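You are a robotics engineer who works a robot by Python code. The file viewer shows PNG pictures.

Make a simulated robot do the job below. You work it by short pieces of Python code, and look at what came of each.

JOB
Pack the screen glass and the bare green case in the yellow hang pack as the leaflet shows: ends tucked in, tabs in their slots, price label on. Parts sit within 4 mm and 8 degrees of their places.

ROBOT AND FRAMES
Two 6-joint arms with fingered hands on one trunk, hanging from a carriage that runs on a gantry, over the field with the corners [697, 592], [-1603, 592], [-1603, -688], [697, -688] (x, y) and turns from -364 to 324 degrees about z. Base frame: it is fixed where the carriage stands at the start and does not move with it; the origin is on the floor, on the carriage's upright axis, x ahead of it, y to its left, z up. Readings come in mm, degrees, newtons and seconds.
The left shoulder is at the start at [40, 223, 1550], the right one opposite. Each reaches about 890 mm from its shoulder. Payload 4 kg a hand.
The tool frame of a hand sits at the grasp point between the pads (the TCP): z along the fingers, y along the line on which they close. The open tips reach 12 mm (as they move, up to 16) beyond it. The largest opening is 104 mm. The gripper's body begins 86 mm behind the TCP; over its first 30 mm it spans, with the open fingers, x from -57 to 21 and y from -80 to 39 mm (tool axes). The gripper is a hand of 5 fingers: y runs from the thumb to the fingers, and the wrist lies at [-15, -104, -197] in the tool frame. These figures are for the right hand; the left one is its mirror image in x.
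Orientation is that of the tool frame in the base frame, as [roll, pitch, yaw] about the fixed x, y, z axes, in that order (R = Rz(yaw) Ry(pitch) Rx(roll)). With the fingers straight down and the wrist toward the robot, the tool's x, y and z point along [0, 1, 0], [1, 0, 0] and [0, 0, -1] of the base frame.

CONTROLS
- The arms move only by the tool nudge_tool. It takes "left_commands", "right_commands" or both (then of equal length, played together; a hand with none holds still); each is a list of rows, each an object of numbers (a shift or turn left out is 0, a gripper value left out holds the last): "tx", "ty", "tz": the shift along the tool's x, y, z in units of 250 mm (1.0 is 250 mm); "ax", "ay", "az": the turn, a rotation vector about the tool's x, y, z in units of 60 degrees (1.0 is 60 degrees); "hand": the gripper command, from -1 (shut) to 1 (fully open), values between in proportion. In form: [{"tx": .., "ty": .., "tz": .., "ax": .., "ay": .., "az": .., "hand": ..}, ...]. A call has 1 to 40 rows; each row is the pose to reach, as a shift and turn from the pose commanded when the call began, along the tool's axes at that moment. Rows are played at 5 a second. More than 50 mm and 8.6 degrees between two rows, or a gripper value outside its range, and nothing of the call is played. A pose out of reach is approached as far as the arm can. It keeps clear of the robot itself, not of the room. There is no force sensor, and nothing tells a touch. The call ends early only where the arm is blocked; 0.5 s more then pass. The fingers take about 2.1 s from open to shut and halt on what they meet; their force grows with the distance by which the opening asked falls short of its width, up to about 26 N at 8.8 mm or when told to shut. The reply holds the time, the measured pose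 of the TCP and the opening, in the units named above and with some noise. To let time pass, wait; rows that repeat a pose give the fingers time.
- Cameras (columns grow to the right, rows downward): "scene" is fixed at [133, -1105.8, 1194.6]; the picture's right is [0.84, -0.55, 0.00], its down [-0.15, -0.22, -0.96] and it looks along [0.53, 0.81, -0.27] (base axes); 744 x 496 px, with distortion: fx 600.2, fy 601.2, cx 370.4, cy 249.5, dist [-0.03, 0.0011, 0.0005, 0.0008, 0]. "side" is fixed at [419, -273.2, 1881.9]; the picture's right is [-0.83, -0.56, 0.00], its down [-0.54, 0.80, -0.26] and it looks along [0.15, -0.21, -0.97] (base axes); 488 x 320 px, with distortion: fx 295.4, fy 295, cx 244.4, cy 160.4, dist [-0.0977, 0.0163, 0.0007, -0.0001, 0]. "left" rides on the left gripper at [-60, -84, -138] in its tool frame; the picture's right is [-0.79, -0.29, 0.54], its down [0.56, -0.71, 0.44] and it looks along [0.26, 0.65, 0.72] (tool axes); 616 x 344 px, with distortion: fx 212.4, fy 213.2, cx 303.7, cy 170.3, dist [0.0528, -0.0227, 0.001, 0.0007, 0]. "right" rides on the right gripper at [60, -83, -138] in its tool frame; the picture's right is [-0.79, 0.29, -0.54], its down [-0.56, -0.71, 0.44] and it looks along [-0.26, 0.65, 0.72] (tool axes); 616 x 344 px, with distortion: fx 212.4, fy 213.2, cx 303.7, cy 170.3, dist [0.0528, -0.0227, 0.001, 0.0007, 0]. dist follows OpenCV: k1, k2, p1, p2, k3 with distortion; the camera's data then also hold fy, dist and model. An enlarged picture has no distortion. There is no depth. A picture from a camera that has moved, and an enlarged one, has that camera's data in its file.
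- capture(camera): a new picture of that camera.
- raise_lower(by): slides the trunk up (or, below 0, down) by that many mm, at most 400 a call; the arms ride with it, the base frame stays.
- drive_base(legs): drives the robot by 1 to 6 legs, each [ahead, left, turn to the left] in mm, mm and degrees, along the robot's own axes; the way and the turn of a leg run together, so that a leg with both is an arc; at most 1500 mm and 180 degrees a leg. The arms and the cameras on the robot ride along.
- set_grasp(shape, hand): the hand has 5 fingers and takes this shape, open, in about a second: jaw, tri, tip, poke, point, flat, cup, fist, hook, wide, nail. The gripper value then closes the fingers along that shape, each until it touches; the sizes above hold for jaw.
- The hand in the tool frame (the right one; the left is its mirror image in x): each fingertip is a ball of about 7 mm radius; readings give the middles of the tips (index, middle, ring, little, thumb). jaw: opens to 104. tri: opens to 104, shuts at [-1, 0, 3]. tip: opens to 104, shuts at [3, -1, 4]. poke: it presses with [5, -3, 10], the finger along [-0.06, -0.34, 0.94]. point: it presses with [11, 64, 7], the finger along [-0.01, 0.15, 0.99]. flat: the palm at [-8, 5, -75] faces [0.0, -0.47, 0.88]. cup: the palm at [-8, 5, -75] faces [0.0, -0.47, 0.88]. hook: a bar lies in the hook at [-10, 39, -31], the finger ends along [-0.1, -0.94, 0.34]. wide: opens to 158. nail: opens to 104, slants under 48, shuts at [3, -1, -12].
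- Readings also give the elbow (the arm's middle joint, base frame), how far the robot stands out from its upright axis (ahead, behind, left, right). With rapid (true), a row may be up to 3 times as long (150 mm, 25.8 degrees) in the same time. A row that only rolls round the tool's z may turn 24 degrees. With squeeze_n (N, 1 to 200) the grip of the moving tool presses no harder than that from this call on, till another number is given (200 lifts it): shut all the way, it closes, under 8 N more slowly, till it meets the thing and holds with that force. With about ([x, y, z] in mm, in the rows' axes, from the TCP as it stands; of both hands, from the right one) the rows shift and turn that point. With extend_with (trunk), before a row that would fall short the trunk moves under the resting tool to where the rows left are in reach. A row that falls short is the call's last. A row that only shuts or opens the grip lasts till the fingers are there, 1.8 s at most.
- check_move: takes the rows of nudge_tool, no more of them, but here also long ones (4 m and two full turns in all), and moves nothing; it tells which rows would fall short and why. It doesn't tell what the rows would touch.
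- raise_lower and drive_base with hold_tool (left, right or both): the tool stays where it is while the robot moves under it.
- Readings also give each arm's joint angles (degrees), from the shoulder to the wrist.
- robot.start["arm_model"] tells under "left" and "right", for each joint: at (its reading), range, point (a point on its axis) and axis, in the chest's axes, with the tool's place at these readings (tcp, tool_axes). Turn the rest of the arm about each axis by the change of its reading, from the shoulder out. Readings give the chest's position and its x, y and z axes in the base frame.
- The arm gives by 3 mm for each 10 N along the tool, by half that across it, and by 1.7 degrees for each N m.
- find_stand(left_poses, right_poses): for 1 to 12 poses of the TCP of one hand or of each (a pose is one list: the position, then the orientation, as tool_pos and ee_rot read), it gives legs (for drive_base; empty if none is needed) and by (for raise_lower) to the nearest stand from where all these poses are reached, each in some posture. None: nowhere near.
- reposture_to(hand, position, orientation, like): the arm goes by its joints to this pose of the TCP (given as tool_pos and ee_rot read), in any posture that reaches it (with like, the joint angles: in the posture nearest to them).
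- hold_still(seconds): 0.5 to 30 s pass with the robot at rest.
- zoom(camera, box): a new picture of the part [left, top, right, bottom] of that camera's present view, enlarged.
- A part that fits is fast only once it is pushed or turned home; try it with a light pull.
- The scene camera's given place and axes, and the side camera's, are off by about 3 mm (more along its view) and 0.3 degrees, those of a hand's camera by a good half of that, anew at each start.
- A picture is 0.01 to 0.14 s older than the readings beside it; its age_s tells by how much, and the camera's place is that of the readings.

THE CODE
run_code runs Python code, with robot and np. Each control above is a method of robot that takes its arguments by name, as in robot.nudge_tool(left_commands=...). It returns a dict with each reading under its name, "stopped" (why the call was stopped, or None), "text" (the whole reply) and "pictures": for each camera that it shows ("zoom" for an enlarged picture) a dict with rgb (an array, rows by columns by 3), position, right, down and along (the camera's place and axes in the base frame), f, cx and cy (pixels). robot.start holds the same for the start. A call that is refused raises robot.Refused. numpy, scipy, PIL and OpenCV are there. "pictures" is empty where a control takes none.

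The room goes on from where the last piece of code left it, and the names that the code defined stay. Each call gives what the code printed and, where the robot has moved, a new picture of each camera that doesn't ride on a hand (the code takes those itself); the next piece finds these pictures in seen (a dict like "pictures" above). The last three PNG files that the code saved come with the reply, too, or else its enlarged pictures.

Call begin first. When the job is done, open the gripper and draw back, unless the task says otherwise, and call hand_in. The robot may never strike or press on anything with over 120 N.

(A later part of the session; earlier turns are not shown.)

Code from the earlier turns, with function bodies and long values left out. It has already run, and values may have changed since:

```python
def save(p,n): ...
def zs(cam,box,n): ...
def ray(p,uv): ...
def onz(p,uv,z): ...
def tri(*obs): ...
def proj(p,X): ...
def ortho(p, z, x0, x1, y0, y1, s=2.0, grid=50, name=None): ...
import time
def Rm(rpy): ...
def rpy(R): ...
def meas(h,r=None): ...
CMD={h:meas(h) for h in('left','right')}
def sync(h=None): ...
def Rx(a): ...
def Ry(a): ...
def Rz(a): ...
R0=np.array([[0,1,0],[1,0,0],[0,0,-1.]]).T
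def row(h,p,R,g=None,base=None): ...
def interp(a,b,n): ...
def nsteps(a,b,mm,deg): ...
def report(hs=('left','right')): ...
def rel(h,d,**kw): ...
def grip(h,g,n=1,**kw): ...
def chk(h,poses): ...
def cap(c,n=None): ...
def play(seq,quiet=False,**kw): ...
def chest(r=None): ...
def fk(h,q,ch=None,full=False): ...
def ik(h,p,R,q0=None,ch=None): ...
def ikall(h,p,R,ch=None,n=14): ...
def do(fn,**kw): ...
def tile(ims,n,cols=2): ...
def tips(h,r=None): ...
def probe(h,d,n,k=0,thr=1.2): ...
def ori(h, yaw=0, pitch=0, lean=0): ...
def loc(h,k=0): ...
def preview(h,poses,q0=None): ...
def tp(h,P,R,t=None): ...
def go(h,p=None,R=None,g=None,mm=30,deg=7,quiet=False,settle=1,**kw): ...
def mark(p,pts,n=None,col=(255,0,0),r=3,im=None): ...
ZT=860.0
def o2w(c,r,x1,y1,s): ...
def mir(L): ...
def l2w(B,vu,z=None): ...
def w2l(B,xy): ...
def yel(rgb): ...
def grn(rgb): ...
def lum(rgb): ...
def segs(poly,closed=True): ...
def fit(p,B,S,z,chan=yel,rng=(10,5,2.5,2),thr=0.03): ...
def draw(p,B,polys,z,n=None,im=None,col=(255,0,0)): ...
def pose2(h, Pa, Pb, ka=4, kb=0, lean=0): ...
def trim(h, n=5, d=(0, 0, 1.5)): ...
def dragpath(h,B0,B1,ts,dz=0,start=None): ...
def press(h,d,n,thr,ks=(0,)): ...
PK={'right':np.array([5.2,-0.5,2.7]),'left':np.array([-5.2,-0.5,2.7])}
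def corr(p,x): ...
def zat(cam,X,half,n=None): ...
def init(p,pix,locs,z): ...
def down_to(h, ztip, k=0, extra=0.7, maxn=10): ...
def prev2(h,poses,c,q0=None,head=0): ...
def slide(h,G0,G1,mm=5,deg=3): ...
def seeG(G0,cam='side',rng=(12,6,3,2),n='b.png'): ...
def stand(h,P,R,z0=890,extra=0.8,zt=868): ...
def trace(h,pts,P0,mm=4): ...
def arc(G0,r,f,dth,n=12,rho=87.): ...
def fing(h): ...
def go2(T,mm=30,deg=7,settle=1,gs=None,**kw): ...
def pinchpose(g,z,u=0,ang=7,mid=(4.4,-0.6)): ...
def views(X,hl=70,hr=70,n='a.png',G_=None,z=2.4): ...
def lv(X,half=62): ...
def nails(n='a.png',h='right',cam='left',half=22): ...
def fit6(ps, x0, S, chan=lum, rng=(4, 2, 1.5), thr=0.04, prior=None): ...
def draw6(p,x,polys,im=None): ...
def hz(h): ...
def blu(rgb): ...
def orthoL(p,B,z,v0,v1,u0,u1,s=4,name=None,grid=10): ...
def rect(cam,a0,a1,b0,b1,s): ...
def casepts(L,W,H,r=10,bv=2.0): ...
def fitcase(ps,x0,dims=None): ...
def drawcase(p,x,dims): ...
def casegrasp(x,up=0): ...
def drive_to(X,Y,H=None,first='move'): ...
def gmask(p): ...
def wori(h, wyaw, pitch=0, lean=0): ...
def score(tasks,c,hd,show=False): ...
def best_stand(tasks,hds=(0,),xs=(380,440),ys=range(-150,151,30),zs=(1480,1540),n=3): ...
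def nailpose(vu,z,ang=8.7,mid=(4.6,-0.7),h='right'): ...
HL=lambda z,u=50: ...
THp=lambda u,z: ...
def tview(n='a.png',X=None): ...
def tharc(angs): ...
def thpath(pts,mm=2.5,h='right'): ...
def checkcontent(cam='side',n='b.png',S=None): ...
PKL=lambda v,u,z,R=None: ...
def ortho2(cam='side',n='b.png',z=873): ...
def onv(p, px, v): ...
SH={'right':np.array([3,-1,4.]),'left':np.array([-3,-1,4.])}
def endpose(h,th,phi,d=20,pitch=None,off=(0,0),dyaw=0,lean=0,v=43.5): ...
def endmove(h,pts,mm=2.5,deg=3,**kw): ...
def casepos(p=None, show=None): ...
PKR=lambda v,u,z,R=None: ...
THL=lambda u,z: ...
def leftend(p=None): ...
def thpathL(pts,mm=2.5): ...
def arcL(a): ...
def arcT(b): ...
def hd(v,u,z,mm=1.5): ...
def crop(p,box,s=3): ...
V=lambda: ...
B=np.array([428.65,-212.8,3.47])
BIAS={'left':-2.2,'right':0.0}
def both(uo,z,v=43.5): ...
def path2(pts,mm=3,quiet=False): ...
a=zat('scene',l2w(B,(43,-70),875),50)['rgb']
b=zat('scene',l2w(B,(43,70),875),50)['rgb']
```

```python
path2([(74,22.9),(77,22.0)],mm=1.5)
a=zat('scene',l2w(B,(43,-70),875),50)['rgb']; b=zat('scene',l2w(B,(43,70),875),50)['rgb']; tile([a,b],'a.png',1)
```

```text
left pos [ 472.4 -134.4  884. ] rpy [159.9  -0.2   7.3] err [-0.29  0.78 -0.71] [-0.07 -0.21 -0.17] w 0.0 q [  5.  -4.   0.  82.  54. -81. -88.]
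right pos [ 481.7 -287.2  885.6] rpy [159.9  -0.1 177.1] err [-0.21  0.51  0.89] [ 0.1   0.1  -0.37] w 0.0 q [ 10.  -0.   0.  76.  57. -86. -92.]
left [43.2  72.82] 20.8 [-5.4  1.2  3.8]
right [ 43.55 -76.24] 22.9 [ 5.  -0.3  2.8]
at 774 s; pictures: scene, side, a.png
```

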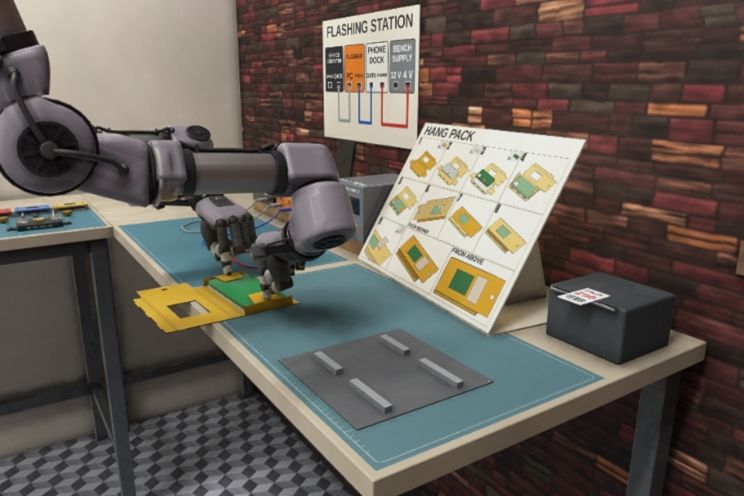

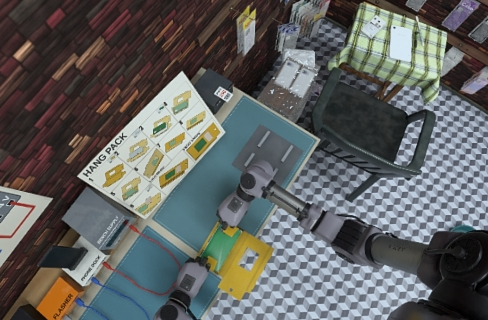

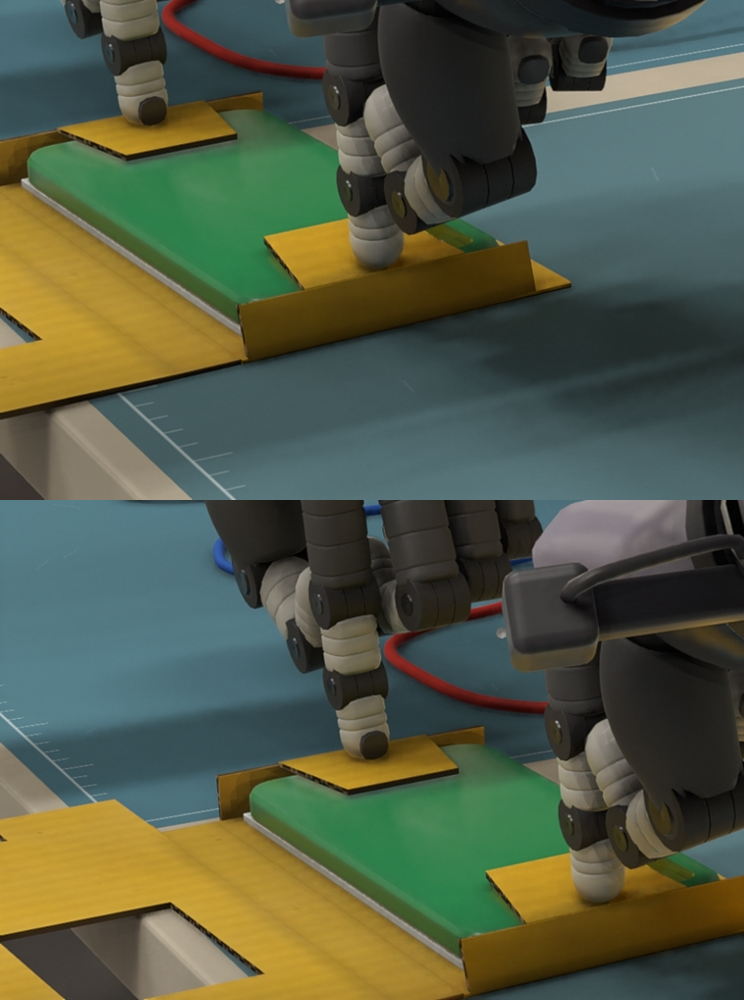

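```python
b=both(80.5,21.8); b['right']=PKR(43.5,-82.5,ZT+21.3)
seq={h:interp(CMD[h],b[h],4)+[b[h]] for h in b}; play(seq)
for h in b: t=tips(h)[0]; print(h,w2l(B,t),round(t[2]-ZT,1),loc(h,0))
a=zat('scene',l2w(B,(43,-70),875),50)['rgb']; b=zat('scene',l2w(B,(43,70),875),50)['rgb']; tile([a,b],'a.png',1)
```

```text
left pos [ 473.2 -130.5  885.6] rpy [159.9  -0.2   7.3] err [0.72 1.18 1.09] [-0.07 -0.21 -0.17] w 0.0 q [  5.  -3.   0.  82.  54. -82. -88.]
right pos [ 482.  -293.1  885.3] rpy [159.9   0.  177.1] err [-0.24  0.1   1.29] [ 0.1  -0.   -0.37] w 0.0 q [ 10.   0.   0.  76.  58. -86. -92.]
left [43.47 76.07] 22.1 [-6.2  1.6  4.3]
right [ 43.86 -80.72] 22.4 [4.8 1.  3.5]
at 775 s; pictures: scene, side, a.png
```

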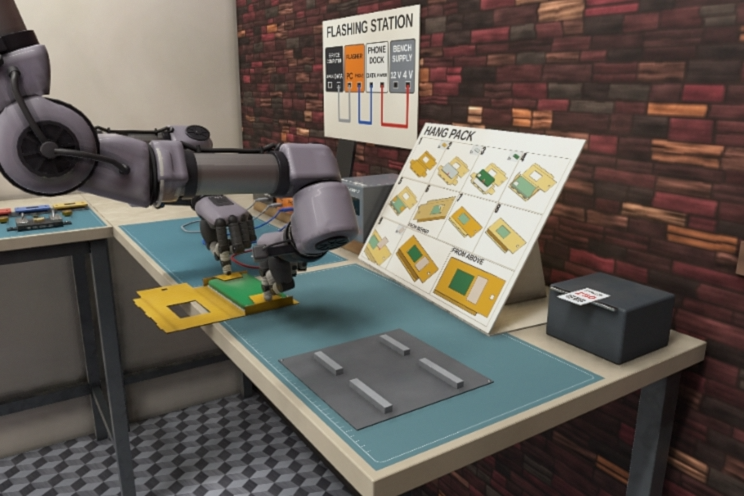

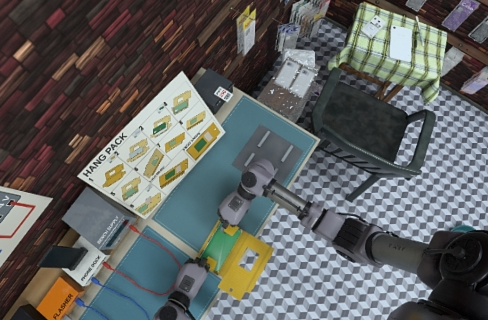

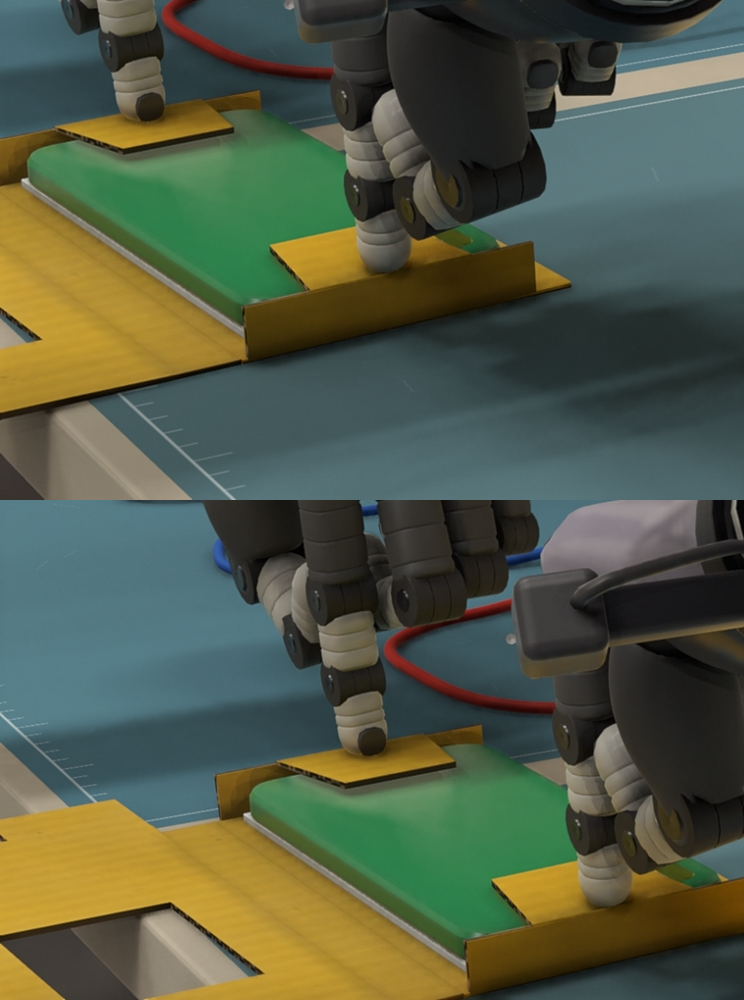

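```python
b=both(80.8,21.0); b['right']=PKR(43.5,-85,ZT+21.0)
seq={h:interp(CMD[h],b[h],3)+[b[h]] for h in b}; play(seq)
a=zat('scene',l2w(B,(43,-70),875),50)['rgb']
path2([(85,28),(90,40)],mm=3,quiet=True); path2([(150,90)],mm=25,quiet=True)
Bn=checkcontent('side'); p=zat('scene',l2w(B,(43,-70),875),50); tile([a,p['rgb']],'a.png',1)
```

```text
left pos [ 474.1 -132.   884. ] rpy [159.9  -0.2   7.3] err [ 1.64 -0.62  0.29] [-0.07 -0.21 -0.17] w 0.0 q [  5.  -3.   0.  82.  54. -81. -88.]
right pos [ 481.2 -295.9  884.9] rpy [159.9   0.  177.1] err [-1.19 -0.21  1.19] [ 0.1  -0.   -0.37] w 0.0 q [ 10.   1.   0.  76.  58. -86. -92.]
fit [ 428.66 -212.5     3.48] n 256 of 310 med 0.22
at 780 s; pictures: scene, side, b.png, a.png
```

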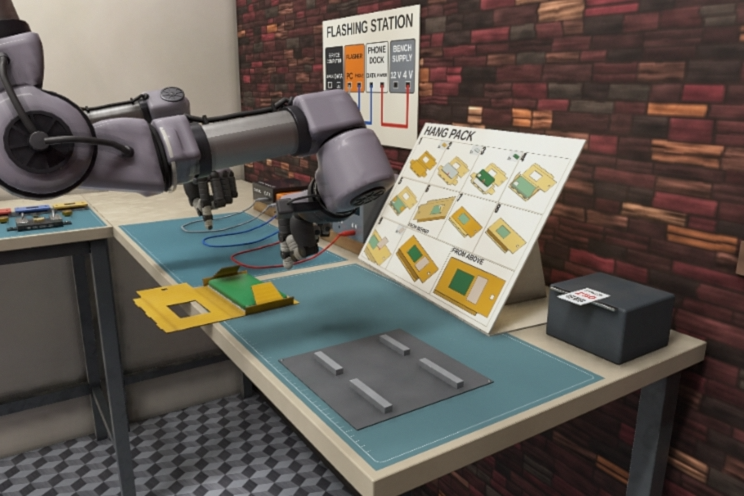

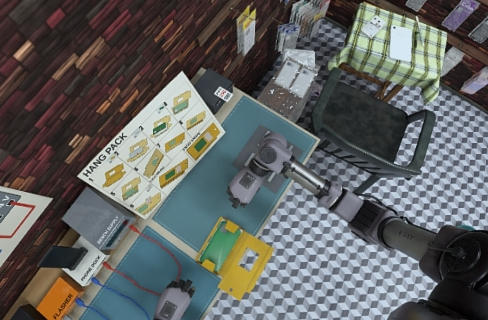

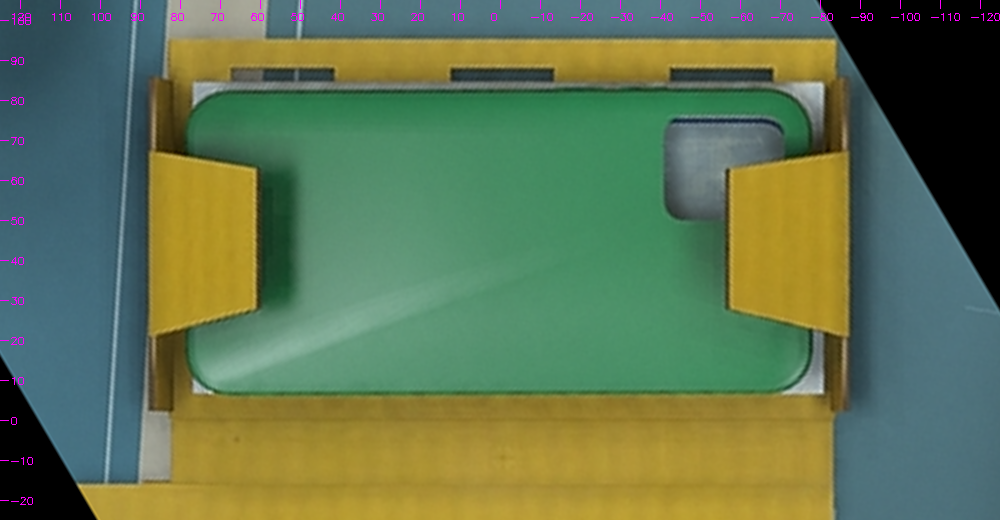

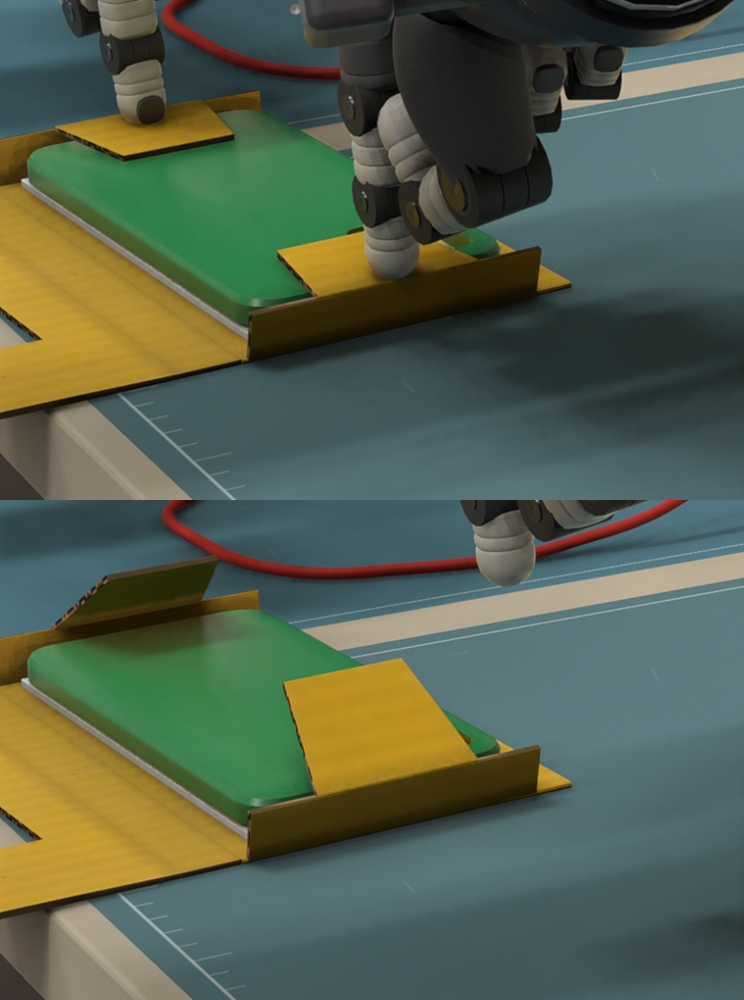

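```python
B=np.array([428.66,-212.6,3.48]); SP=15.8
def lidR(h,pitch,lean):
    s=1 if h=='right' else -1
    return Rz(B[2])@Ry(-pitch)@Rx(s*lean)@R0
def lidpt(t1,t2,r,n=0):
    a,T=np.radians([t1,t1+t2]); return np.array([-SP*np.cos(a)-r*np.cos(T)-n*np.sin(T),1+SP*np.sin(a)+r*np.sin(T)-n*np.cos(T)])
def split(T): return (T*28/52,T*24/52) if T<52 else (T-24,24)
THk=np.array([-0.2,-28.5,2.5])
def thumbpose(T,r,pitch,u,lean,n=10):
    v,z=lidpt(*split(T),r,n); return tp('left',l2w(B,(v,u),ZT+z),lidR('left',pitch,lean),THk)
def lidpinch(t1,t2,r,u,lean,pitch=None):
    v,z=lidpt(t1,t2,r); return tp('left',l2w(B,(v,u),ZT+z),lidR('left',90-t1-t2 if pitch is None else pitch,lean),SH['left'])
t0=time.time(); res=[]
for u,lean in [(-28,25),(-28,35)]:
    tasks=[('left',*thumbpose(-4,108,45,u,lean)),('left',*thumbpose(50,82,25,u,lean)),('left',*lidpinch(88,24,76,u,lean)),('left',*lidpinch(25,87,72,u,lean)),
           ('right',*tp('right',l2w(B,(60,-80),882),wori('right',85,28),PK['right']))]
    for hd_ in (0,-12):
        for x in (-20,40):
            for y in (-250,-280,-310):
                for z in (1470,):
                    c=[x,y+(80 if hd_ else 0),z]; res.append((score(tasks,c,hd_),u,lean,c,hd_,tasks))
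res.sort(key=lambda r:-r[0])
for r in res[:6]: print(r[1:3],end=' '); score(r[5],r[3],r[4],True)
print(time.time()-t0)
```

```text
(-28, 35) [ -20 -310 1470] 0 -3.0 [('left', [-20, 1, 74, 142, -41, -126]), ('left', [-23, -14, 107, 49, -32, -35]), ('left', [8, -12, 90, 14, -77, 20]), ('left', [6, -13, 91, 14, -76, 19]), ('right', [38, -7, 28, 64, -70, -108])]
(-28, 35) [  40 -310 1470] 0 -4.0 [('left', [-28, 1, 77, 145, -44, -130]), ('left', [-32, -14, 113, 56, -32, -43]), ('left', [-2, -15, 101, 13, -80, 18]), ('left', [-4, -15, 102, 13, -78, 17]), ('right', [17, -9, 61, 58, -77, -96])]
(-28, 35) [ -20 -280 1470] 0 -8.3 [('left', [-20, -3, 74, 140, -40, -127]), ('left', [-23, -19, 106, 47, -32, -39]), ('left', [8, -17, 88, 10, -76, 20]), ('left', [6, -17, 89, 10, -75, 19]), ('right', [36, -5, 32, 65, -73, -107])]
(-28, 35) [  40 -280 1470] 0 -9.2 [('left', [-27, -3, 76, 143, -44, -131]), ('left', [-32, -20, 112, 54, -33, -47]), ('left', [-2, -20, 100, 8, -78, 17]), ('left', [-4, -20, 100, 8, -76, 16]), ('right', [17, -6, 63, 61, -79, -96])]
(-28, 25) [ -20 -310 1470] 0 -11.4 [('left', [-23, -2, 78, 149, -34, -140]), ('left', [-24, -22, 108, 32, -29, -35]), ('left', [10, -17, 88, 2, -80, 16]), ('left', [8, -17, 89, 2, -78, 16]), ('right', [38, -7, 28, 64, -70, -108])]
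(-28, 35) [  40 -230 1470] -12 -21.3 [('left', [-29, -6, 72, 160, -46, -147]), ('left', [-36, -23, 113, 55, -22, -48]), ('left', [-7, -17, 105, 7, -74, 27]), ('left', [-9, -18, 105, 6, -72, 26]), ('right', [29, -10, 42, 57, -81, -106])]
14.550821304321289
at 780 s; pictures: none, as the robot has not moved
```

```python
res=[]
for u,lean in [(-25,45),(-5,35),(-5,45)]:
    tasks=[('left',*thumbpose(-4,108,42,u,lean)),('left',*thumbpose(25,90,36,u,lean)),('left',*thumbpose(50,82,25,u,lean)),('left',*lidpinch(88,24,76,u,lean)),('left',*lidpinch(25,87,72,u,lean)),
           ('right',*tp('right',l2w(B,(60,-75),882),wori('right',85,30),PK['right']))]
    for x,y,z in [(20,-290,1470),(20,-315,1470),(30,-305,1430)]:
        c=[x,y,z]; res.append((score(tasks,c,0),u,lean,c,0,tasks))
res.sort(key=lambda r:-r[0])
for r in res[:7]: print(r[1:3],end=' '); score(r[5],r[3],r[4],True)
```

```text
(-5, 45) [  20 -290 1470] 0 2.3 [('left', [-22, 4, 74, 138, -48, -114]), ('left', [-28, 2, 96, 115, -34, -86]), ('left', [-27, -5, 108, 72, -34, -43]), ('left', [-1, -9, 99, 26, -75, 23]), ('left', [-3, -9, 99, 27, -73, 22]), ('right', [22, -6, 53, 63, -76, -100])]
(-25, 45) [  20 -315 1470] 0 2.1 [('left', [-22, 4, 73, 139, -48, -114]), ('left', [-27, 3, 96, 116, -34, -86]), ('left', [-27, -4, 108, 73, -33, -42]), ('left', [0, -8, 98, 27, -75, 23]), ('left', [-3, -8, 99, 27, -73, 22]), ('right', [23, -9, 51, 61, -75, -100])]
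(-5, 45) [  20 -315 1470] 0 2.1 [('left', [-22, 7, 73, 141, -49, -113]), ('left', [-28, 6, 95, 120, -34, -87]), ('left', [-27, 0, 108, 76, -32, -42]), ('left', [-1, -4, 99, 30, -75, 24]), ('left', [-3, -4, 99, 31, -73, 23]), ('right', [23, -9, 51, 61, -75, -100])]
(-5, 45) [  30 -305 1430] 0 1.7 [('left', [-29, 6, 88, 136, -42, -107]), ('left', [-33, 4, 107, 108, -31, -76]), ('left', [-31, -4, 117, 66, -36, -34]), ('left', [-2, -7, 108, 27, -81, 27]), ('left', [-5, -7, 108, 27, -80, 25]), ('right', [16, -9, 69, 58, -81, -91])]
(-5, 35) [  20 -315 1470] 0 1.5 [('left', [-27, 4, 80, 143, -39, -123]), ('left', [-31, 1, 102, 109, -25, -86]), ('left', [-29, -9, 112, 56, -31, -37]), ('left', [1, -9, 99, 18, -80, 20]), ('left', [-1, -9, 100, 18, -78, 19]), ('right', [23, -9, 51, 61, -75, -100])]
(-25, 45) [  30 -305 1430] 0 -0.2 [('left', [-29, 3, 88, 132, -42, -107]), ('left', [-33, -1, 107, 103, -32, -75]), ('left', [-31, -9, 117, 63, -37, -35]), ('left', [-2, -11, 107, 23, -81, 25]), ('left', [-5, -11, 107, 24, -80, 24]), ('right', [16, -9, 69, 58, -81, -91])]
(-25, 45) [  20 -290 1470] 0 -1.0 [('left', [-22, 1, 74, 136, -47, -115]), ('left', [-28, -1, 96, 112, -34, -86]), ('left', [-27, -9, 107, 70, -35, -44]), ('left', [0, -12, 98, 23, -74, 22]), ('left', [-3, -12, 98, 23, -73, 21]), ('right', [22, -6, 53, 63, -76, -100])]
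at 780 s; pictures: none, as the robot has not moved
```

```python
THk=np.array([-0.2,-24,2.5])
def thumbpose(T,r,pitch,u,yaw,n=10,lean=0):
    v,z=lidpt(*split(T),r,n); return tp('left',l2w(B,(v,u),ZT+z),ori('left',yaw,pitch,lean),THk)
res=[]
for u,yaw,lean in [(0,30,10),(0,40,10),(0,50,0)]:
    tasks=[('left',*thumbpose(-4,112,42,u,yaw,lean=lean)),('left',*thumbpose(25,93,42,u,yaw,lean=lean)),('left',*thumbpose(55,92,38,u,yaw,lean=lean)),('left',*thumbpose(85,92,32,u,yaw,lean=lean)),('left',*thumbpose(110,92,28,u,yaw,lean=lean)),
           ('right',*tp('right',l2w(B,(60,-73),882),wori('right',85,28),PK['right']))]
    for x,y,z in [(20,-270,1470),(20,-300,1470),(50,-285,1470)]:
        c=[x,y,z]; res.append((score(tasks,c,0),u,yaw,lean,c,tasks))
res.sort(key=lambda r:-r[0])
for r in res[:7]: print(r[1:4],end=' '); score(r[5],r[4],0,True)
```

```text
(0, 40, 10) [  20 -300 1470] 0 2.6 [('left', [-26, 3, 91, 105, -42, -106]), ('left', [-29, 1, 104, 92, -41, -90]), ('left', [-27, -3, 114, 70, -45, -69]), ('left', [-19, -7, 115, 52, -53, -54]), ('left', [-10, -8, 109, 45, -57, -48]), ('right', [22, -8, 54, 59, -76, -98])]
(0, 50, 0) [  20 -300 1470] 0 2.6 [('left', [-25, 3, 91, 99, -49, -112]), ('left', [-27, 2, 104, 89, -48, -98]), ('left', [-25, -2, 114, 71, -52, -80]), ('left', [-17, -6, 115, 54, -59, -67]), ('left', [-9, -7, 109, 47, -62, -62]), ('right', [22, -8, 54, 59, -76, -98])]
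(0, 50, 0) [  50 -285 1470] 0 -0.4 [('left', [-29, 1, 93, 99, -49, -114]), ('left', [-31, 0, 106, 88, -49, -101]), ('left', [-30, -5, 116, 70, -52, -83]), ('left', [-22, -10, 119, 52, -60, -70]), ('left', [-14, -11, 113, 45, -63, -64]), ('right', [15, -7, 65, 59, -79, -95])]
(0, 40, 10) [  50 -285 1470] 0 -0.7 [('left', [-30, 1, 92, 106, -43, -109]), ('left', [-33, -1, 106, 92, -41, -93]), ('left', [-32, -6, 116, 70, -46, -73]), ('left', [-24, -11, 118, 50, -54, -57]), ('left', [-15, -12, 113, 43, -58, -51]), ('right', [15, -7, 65, 59, -79, -95])]
(0, 30, 10) [  20 -300 1470] 0 -2.2 [('left', [-29, 1, 91, 114, -34, -114]), ('left', [-32, -2, 105, 94, -32, -94]), ('left', [-31, -9, 115, 65, -37, -69]), ('left', [-22, -13, 117, 44, -46, -52]), ('left', [-13, -13, 111, 36, -50, -44]), ('right', [22, -8, 54, 59, -76, -98])]
(0, 50, 0) [  20 -270 1470] 0 -2.5 [('left', [-25, -1, 91, 94, -49, -112]), ('left', [-27, -3, 104, 83, -50, -98]), ('left', [-25, -8, 113, 66, -54, -82]), ('left', [-17, -13, 114, 49, -61, -69]), ('left', [-9, -14, 108, 42, -63, -64]), ('right', [21, -5, 56, 62, -78, -98])]
(0, 40, 10) [  20 -270 1470] 0 -2.8 [('left', [-26, -2, 91, 101, -42, -106]), ('left', [-29, -4, 104, 86, -42, -90]), ('left', [-27, -10, 113, 65, -47, -71]), ('left', [-19, -14, 114, 47, -55, -57]), ('left', [-10, -14, 108, 40, -58, -51]), ('right', [21, -5, 56, 62, -78, -98])]
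at 780 s; pictures: none, as the robot has not moved
```

```python
drive_to(15,-300)
do('set_grasp',shape='tip',hand='left'); grip('left',-0.3,2,quiet=True); fing('left'); THk=np.array(loc('left',4))
TPs=lambda T,r,pitch,n=10: thumbpose(T,r,pitch,0,40,n=n,lean=10)
TV=lambda v,z,pitch=42,u=0: tp('left',l2w(B,(v,u),ZT+z),ori('left',40,pitch,10),THk)
RRk=wori('right',85,28)
print(preview('left',[TV(-140,70,30),TV(-140,-18),TV(-108,-18)]),preview('right',[PKR(58,-80,930),PKR(58,-75,882)]))
chk('left',[TV(-140,70,30),TV(-140,-18),TV(-108,-18),TPs(55,92,38),TPs(110,92,28)]); chk('right',[PKR(58,-80,930),PKR(58,-75,882)])
go('left',*TV(-140,70,30))
go('right',*PKR(58,-84,925)); trim('right',4)
go('right',*PKR(58,-80,895),mm=8)
p=zat('scene',l2w(B,(0,0),885),170,'a.png')
```

```text
base [14.6, -296.5, -0.5] chest [14.8, -298.7, 1472.9]
left w 37.1 [[-7.5, 25.0, 3.3], [9.5, -3.9, -47.6], [-0.4, -26.1, 2.7]]
  -> [-34.  -9.   0. 119.  58. -49. -66.] err 0.0 minq2 -9
  -> [ -27.    3.    0.   91.  107.  -42. -108.] err 0.0 minq2 -9
  -> [ -23.    3.    0.   89.  104.  -42. -104.] err 0.0 minq2 -9
  -> [ 19.  -9.   0.  68.  57. -82. -89.] err 0.0 minq2 -9
  -> [  24.   -8.    0.   51.   60.  -75. -100.] err 0.0 minq2 -9
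True True
every row is in reach
left fingertips at the last pose, as now bent (base frame): [[482.0, -245.0, 992.0], [459.0, -195.0, 1019.0], [465.0, -178.0, 1023.0], [471.0, -162.0, 1024.0], [450.0, -213.0, 967.0]]
every row is in reach
right fingertips at the last pose, as now bent (base frame): [[491.0, -284.0, 881.0], [504.0, -312.0, 924.0], [519.0, -321.0, 930.0], [535.0, -327.0, 933.0], [488.0, -308.0, 918.0]]
left pos [ 309.2 -234.3  945.8] rpy [149.8  10.   49.9] err [ 2.03 -1.89  0.71] [-0.13 -0.15 -0.07] w 36.7 q [-34.  -9.   0. 119.  57. -50. -66.]
right pos [ 495.2 -296.2  927.3] rpy [152.4  -0.2 175.1] err [-1.56 -2.   -0.32] [-0.38  0.23  0.1 ] w 0.0 q [ 19.  -8.   0.  67.  57. -81. -90.]
trim right [-0.56 -0.2  -0.17] sd [0.67 0.19 0.4 ] [ 0.02 -0.1   0.03]
right pos [ 496.  -290.8  896. ] rpy [151.9   0.  175.2] err [-0.52 -0.59 -1.62] [ 0.1  -0.01  0.2 ] w 0.0 q [ 22.  -8.   0.  56.  59. -77. -97.]
at 791 s; pictures: scene, side, a.png
```

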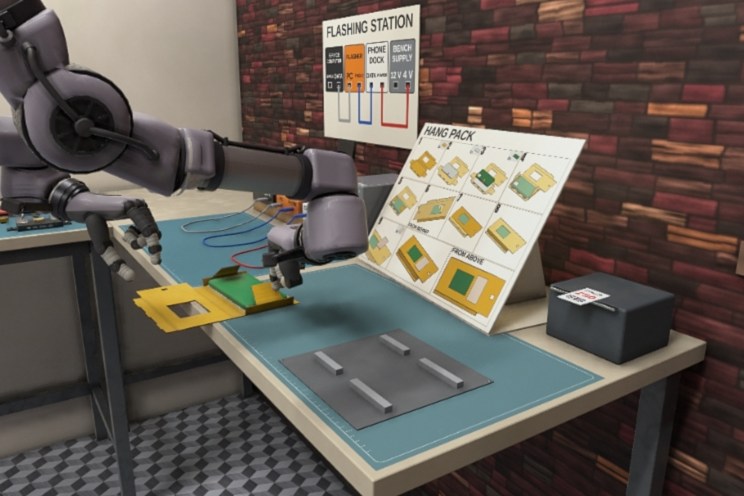

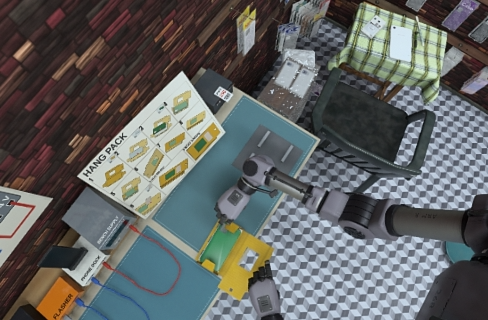

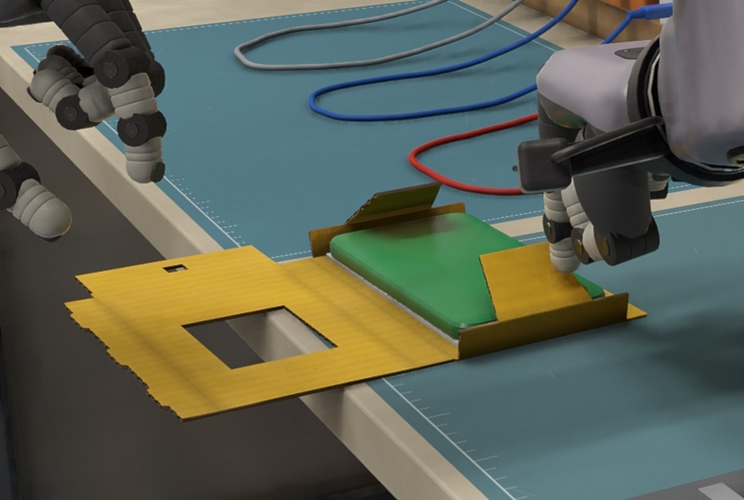

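```python
hd(57,-78.5,886,mm=2.5); hd(57,-77.5,882.5); hd(57,-77.5,880.5)
go('left',*TV(-140,-18),mm=15); trim('left',4)
go('left',*TV(-108,-18),mm=6)
print(w2l(B,tips('left')),tips('left')[:,2]-ZT)
p=zat('scene',l2w(B,(-20,0),875),170,'a.png')
```

```text
hold [ 57.89 -78.85] 884.7 [4.6 0.  2.8] [ 0.27 -0.73 -1.42]
hold [ 59.1  -79.47] 881.3 [ 4.3 -2.5  3.4] [ 1.43 -0.33  0.38]
hold [ 57.07 -76.18] 882.1 [6.  1.  3.7] [ 0.63 -0.53  1.78]
left pos [ 304.5 -231.7  862.8] rpy [137.9  10.2  49.8] err [-0.32 -2.19  1.69] [-0.22  0.05 -0.18] w 36.6 q [ -27.    3.    0.   91.  106.  -42. -107.]
trim left [ 0.63 -1.79  0.57] sd [0.66 0.54 0.53] [-0.2   0.07 -0.19]
left pos [ 335.  -228.7  861.6] rpy [138.    9.9  50.1] err [-1.76 -1.13  0.49] [ 0.08 -0.06  0.1 ] w 36.6 q [ -23.    3.    0.   89.  104.  -42. -105.]
[[ -82.75  -28.25]
 [-109.42   24.38]
 [-102.88   42.33]
 [ -97.05   58.71]
 [-109.82   -1.02]] [ 16.95  32.24  33.32  33.15 -17.51]
at 801 s; pictures: scene, side, a.png
```

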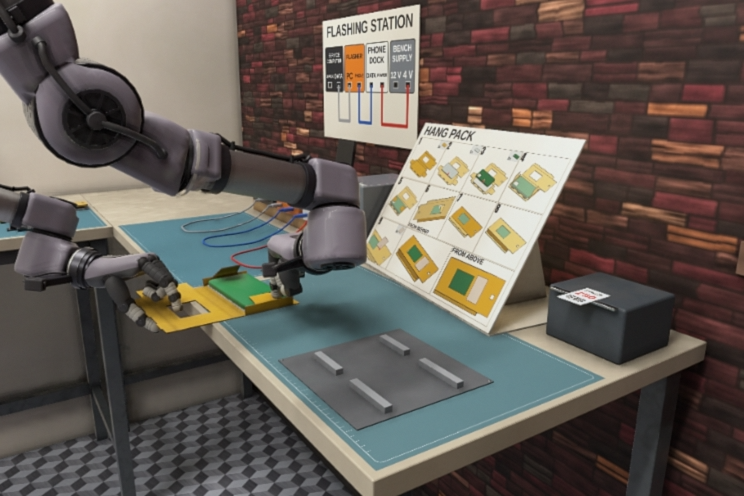

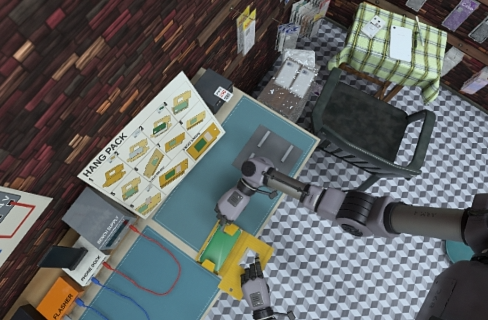

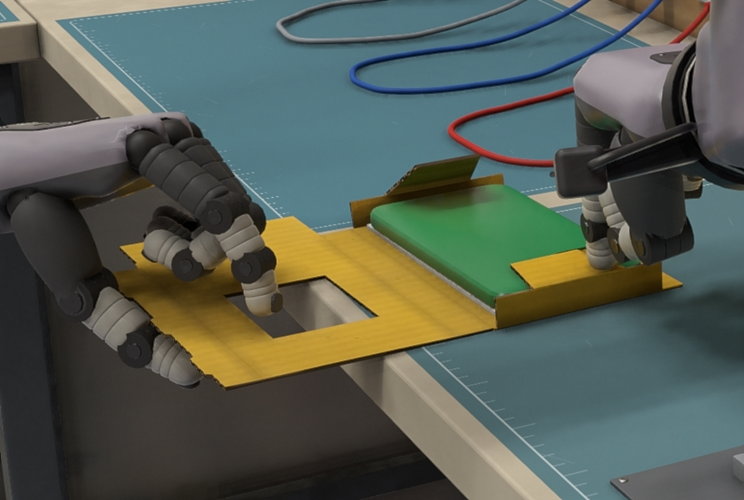

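```python
hd(57,-77.5,879.3)
def lidsweep(items,mm=6):
    seq=[];cur=CMD['left']
    for it in items:
        b=TPs(*it); seq+=interp(cur,b,nsteps(cur,b,mm,5)); cur=b
    play({'left':seq+[seq[-1]]})
lidsweep([(0,90,42),(7,90,42),(14,90,42),(21,90,42),(28,90,42)],mm=5)
a=zat('scene',l2w(B,(0,0),895),170)['rgb']
lidsweep([(35,90,41),(42,90,40),(49,90,39),(56,90,38)])
b=zat('scene',l2w(B,(0,0),895),170)['rgb']; tile([a,b],'a.png',1); report(['right'])
```

```text
hold [ 57.77 -76.95] 882.0 [ 5.6 -0.3  2.3] [1.13 0.57 2.28]
left pos [ 345.1 -225.9  918. ] rpy [138.    9.9  50.1] err [-0.23  1.15  0.36] [ 0.08 -0.06  0.1 ] w 36.8 q [-27.   1.   0. 104.  90. -40. -88.]
left pos [ 373.4 -226.3  957.3] rpy [142.    9.8  50.2] err [-0.14  0.1   1.06] [ 0.15 -0.13  0.2 ] w 37.1 q [-26.  -3.   0. 113.  69. -44. -69.]
right pos [ 497.4 -288.5  883.3] rpy [152.1  -0.2 175. ] err [ 2.03 -0.73  1.38] [-0.08  0.21  0.  ] w 0.0 q [  24.   -8.    0.   50.   60.  -75. -100.]
at 807 s; pictures: scene, side, a.png
```

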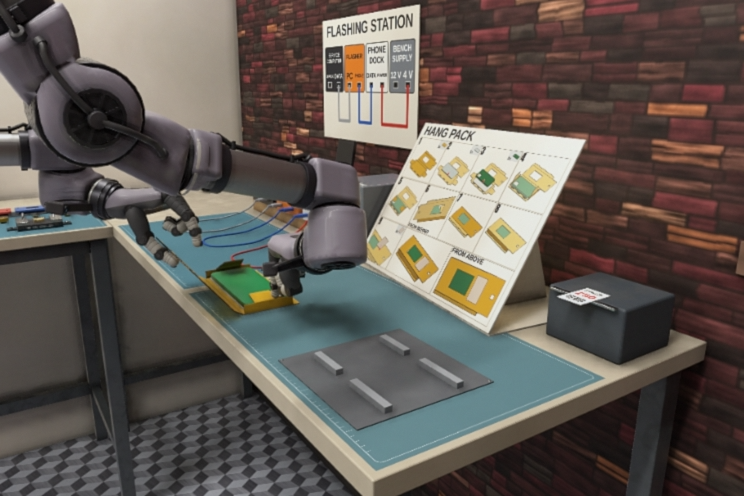

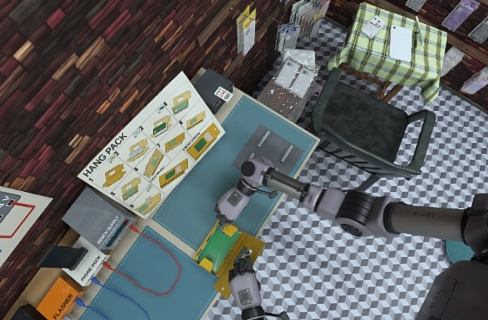

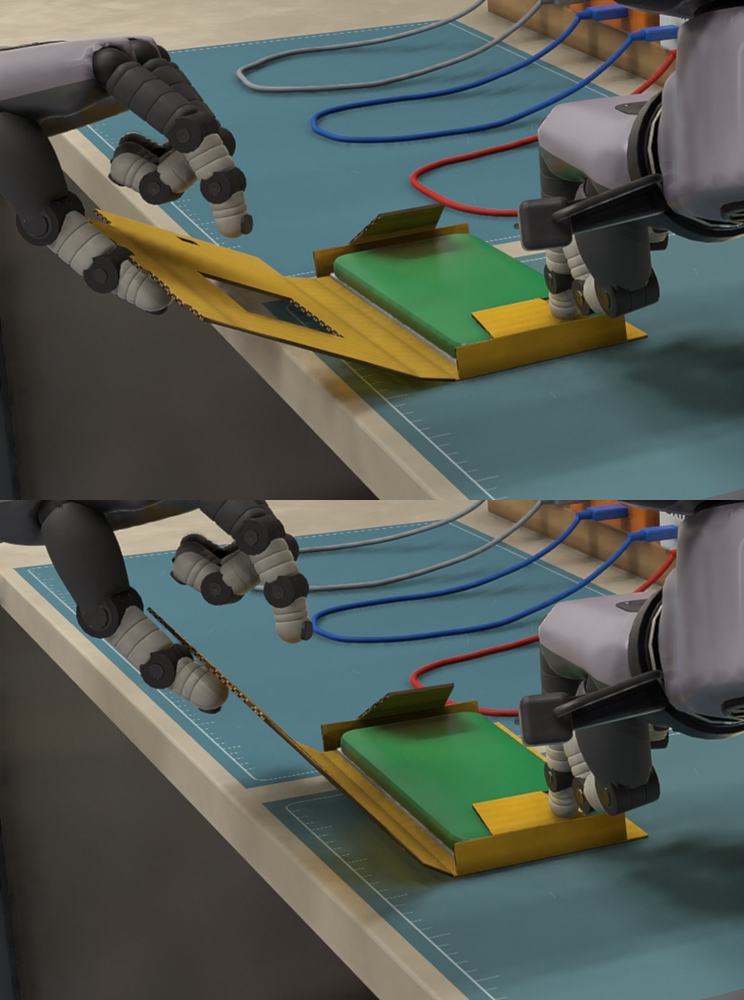

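```python
hd(57,-77,877.3)
a=zat('scene',l2w(B,(0,0),895),170)['rgb']
lidsweep([(63,90,37),(70,90,36),(77,90,34),(85,90,32)])
b=zat('scene',l2w(B,(0,0),895),170)['rgb']; tile([a,b],'a.png',1); report(['right'])
```

```text
hold [ 58.73 -74.15] 880.6 [5.8 2.8 3.8] [ 1.86 -0.53  2.68]
left pos [ 419.5 -225.   980.1] rpy [147.9   9.6  49.9] err [-1.65  0.01  0.69] [ 0.24 -0.33 -0.08] w 35.9 q [-18.  -7.   0. 114.  52. -52. -54.]
right pos [ 497.2 -287.5  882.5] rpy [151.9  -0.1 175. ] err [ 1.86 -0.23  2.58] [ 0.11  0.09 -0.  ] w 0.0 q [  24.   -8.    0.   50.   60.  -75. -100.]
at 811 s; pictures: scene, side, a.png
```

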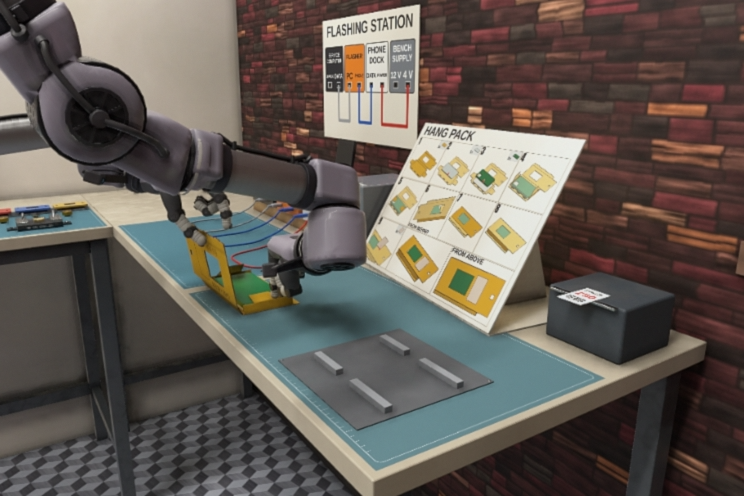

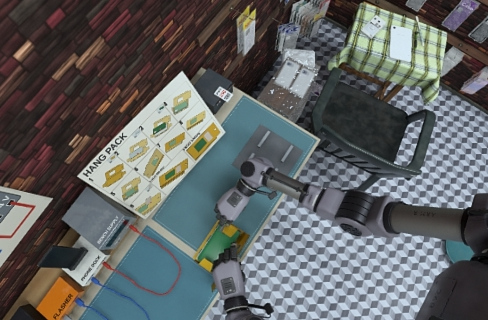

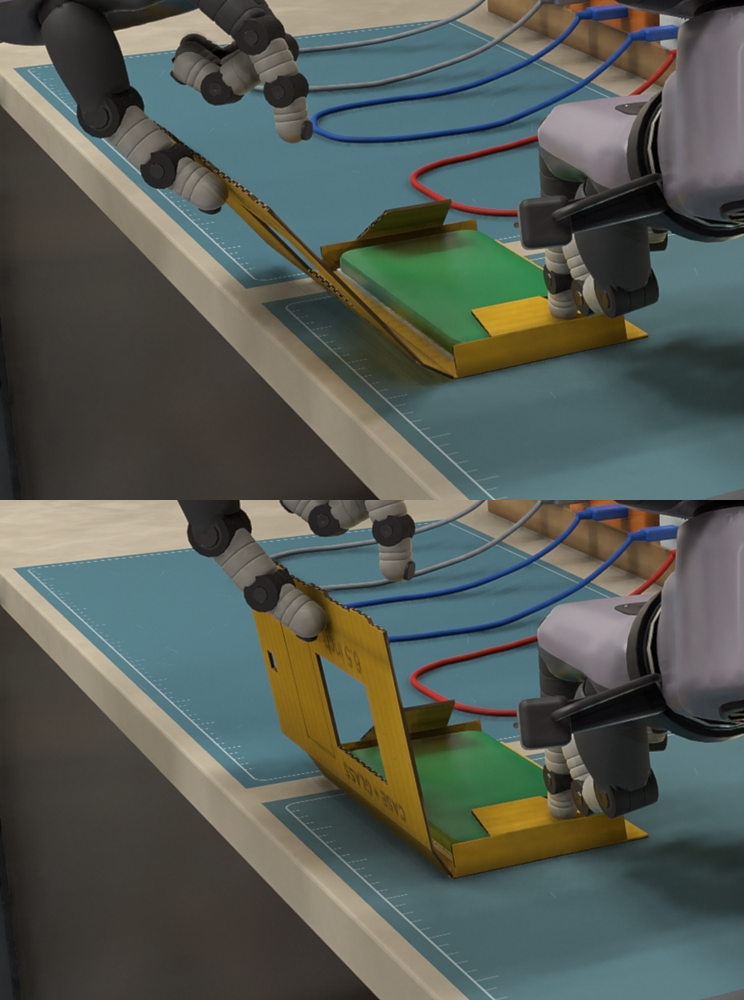

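```python
lidsweep([(92,90,31),(100,90,30)])
a=zat('scene',l2w(B,(0,-30),905),130)['rgb']
lidsweep([(106,90,29),(112,90,28)])
p=zat('scene',l2w(B,(0,-30),905),130); tile([a,p['rgb']],'a.png',1); report(['right'])
ps=zat('side',l2w(B,(20,0),863),150,'b.png')
```

```text
left pos [ 448.5 -222.5  983.2] rpy [149.7  10.   50.2] err [-0.37  1.29  1.42] [-0.19 -0.23  0.25] w 34.9 q [-13.  -7.   0. 111.  48. -55. -50.]
left pos [ 470.7 -223.8  980.7] rpy [152.1   9.9  50.3] err [-0.38 -0.9   2.37] [0.14 0.01 0.28] w 37.6 q [ -8.  -8.   0. 108.  45. -56. -48.]
right pos [ 497.2 -287.4  882.5] rpy [151.9  -0.1 175. ] err [ 1.86 -0.13  2.58] [ 0.11  0.09 -0.  ] w 0.0 q [  24.   -8.    0.   50.   60.  -75. -100.]
at 814 s; pictures: scene, side, a.png, b.png
```

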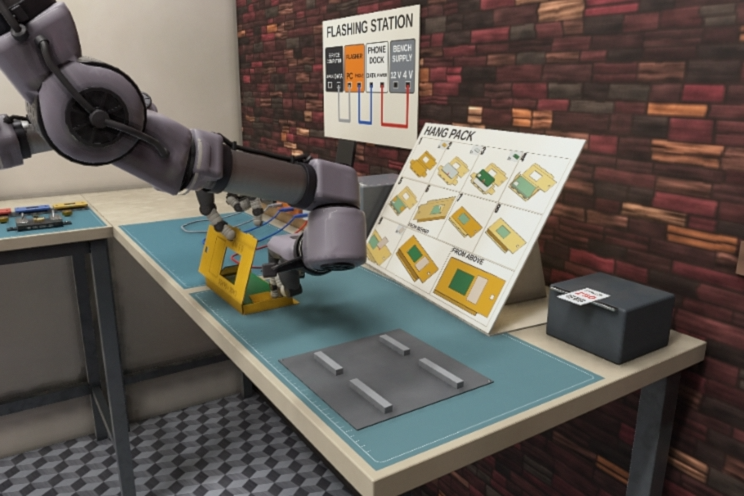

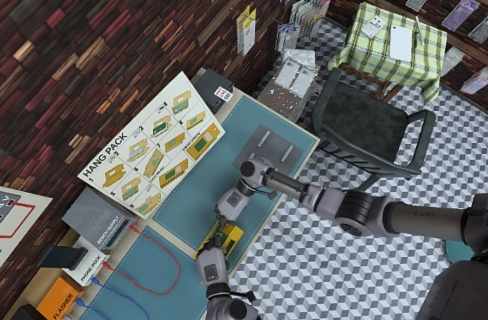

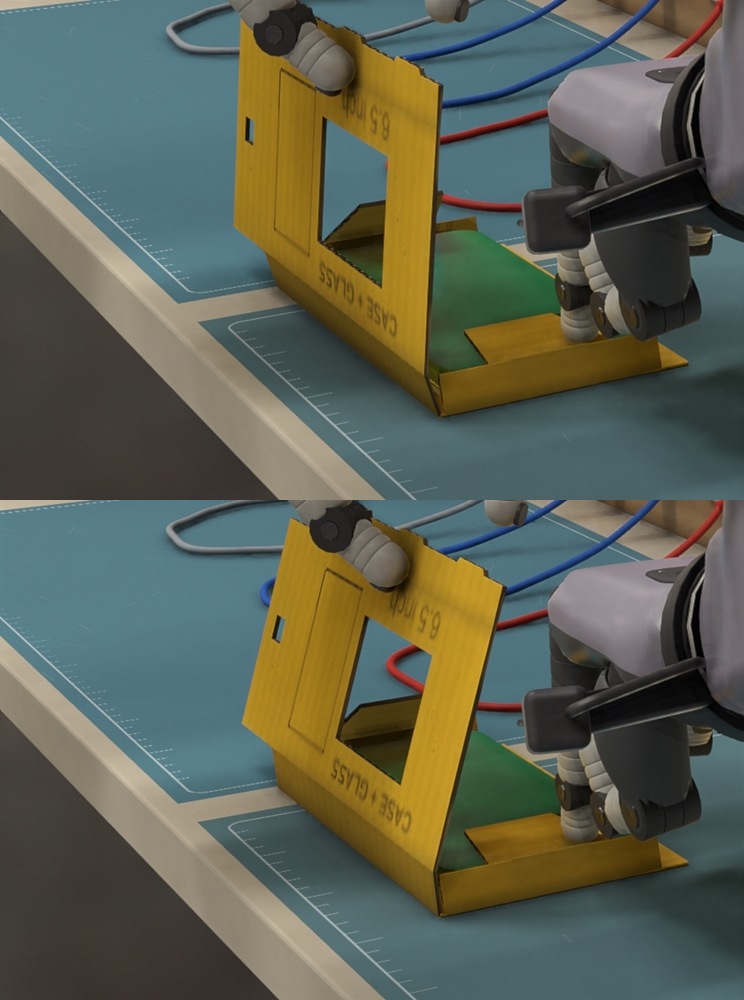

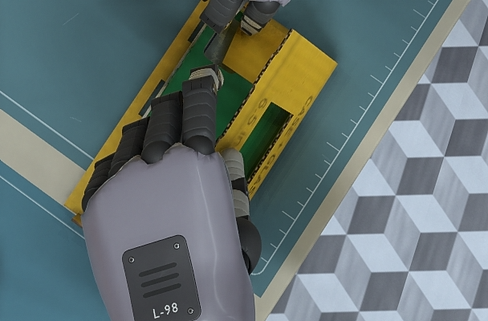

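```python
lidsweep([(118,90,28)],mm=3)
a=zat('scene',l2w(B,(0,-30),905),130)['rgb']
lidsweep([(108,90,29),(98,90,30),(88,90,32),(78,90,34),(68,90,36),(58,90,38),(50,92,38)],mm=8)
go('left',*TV(-120,110,35),quiet=True)
go('left',*TV(-130,200,30,u=60),quiet=True)
hd(57,-78,883,mm=2); go('right',*PKR(57,-82,897),mm=4,quiet=True); go('right',*PKR(57,-160,960),quiet=True)
p=zat('scene',l2w(B,(0,-30),905),130); tile([a,p['rgb']],'a.png',1)
ps=zat('side',l2w(B,(30,0),863),150); orthoL(ps,B,865,-25,105,-125,125,s=4,name='b.png')
```

```text
left pos [ 481.5 -222.7  975.9] rpy [152.1   9.9  50.3] err [-0.19 -0.45  0.63] [0.14 0.01 0.28] w 36.9 q [ -7.  -7.   0. 105.  45. -56. -48.]
left pos [ 365.  -227.3  949.7] rpy [142.1   9.9  50. ] err [ 0.31 -0.36 -0.35] [ 0.14  0.01 -0.02] w 37.4 q [-27.  -3.   0. 112.  70. -44. -71.]
hold [ 56.76 -77.71] 882.9 [5.3 1.1 3.1] [-0.3  -1.33 -0.52]
at 826 s; pictures: scene, side, a.png, b.png
```

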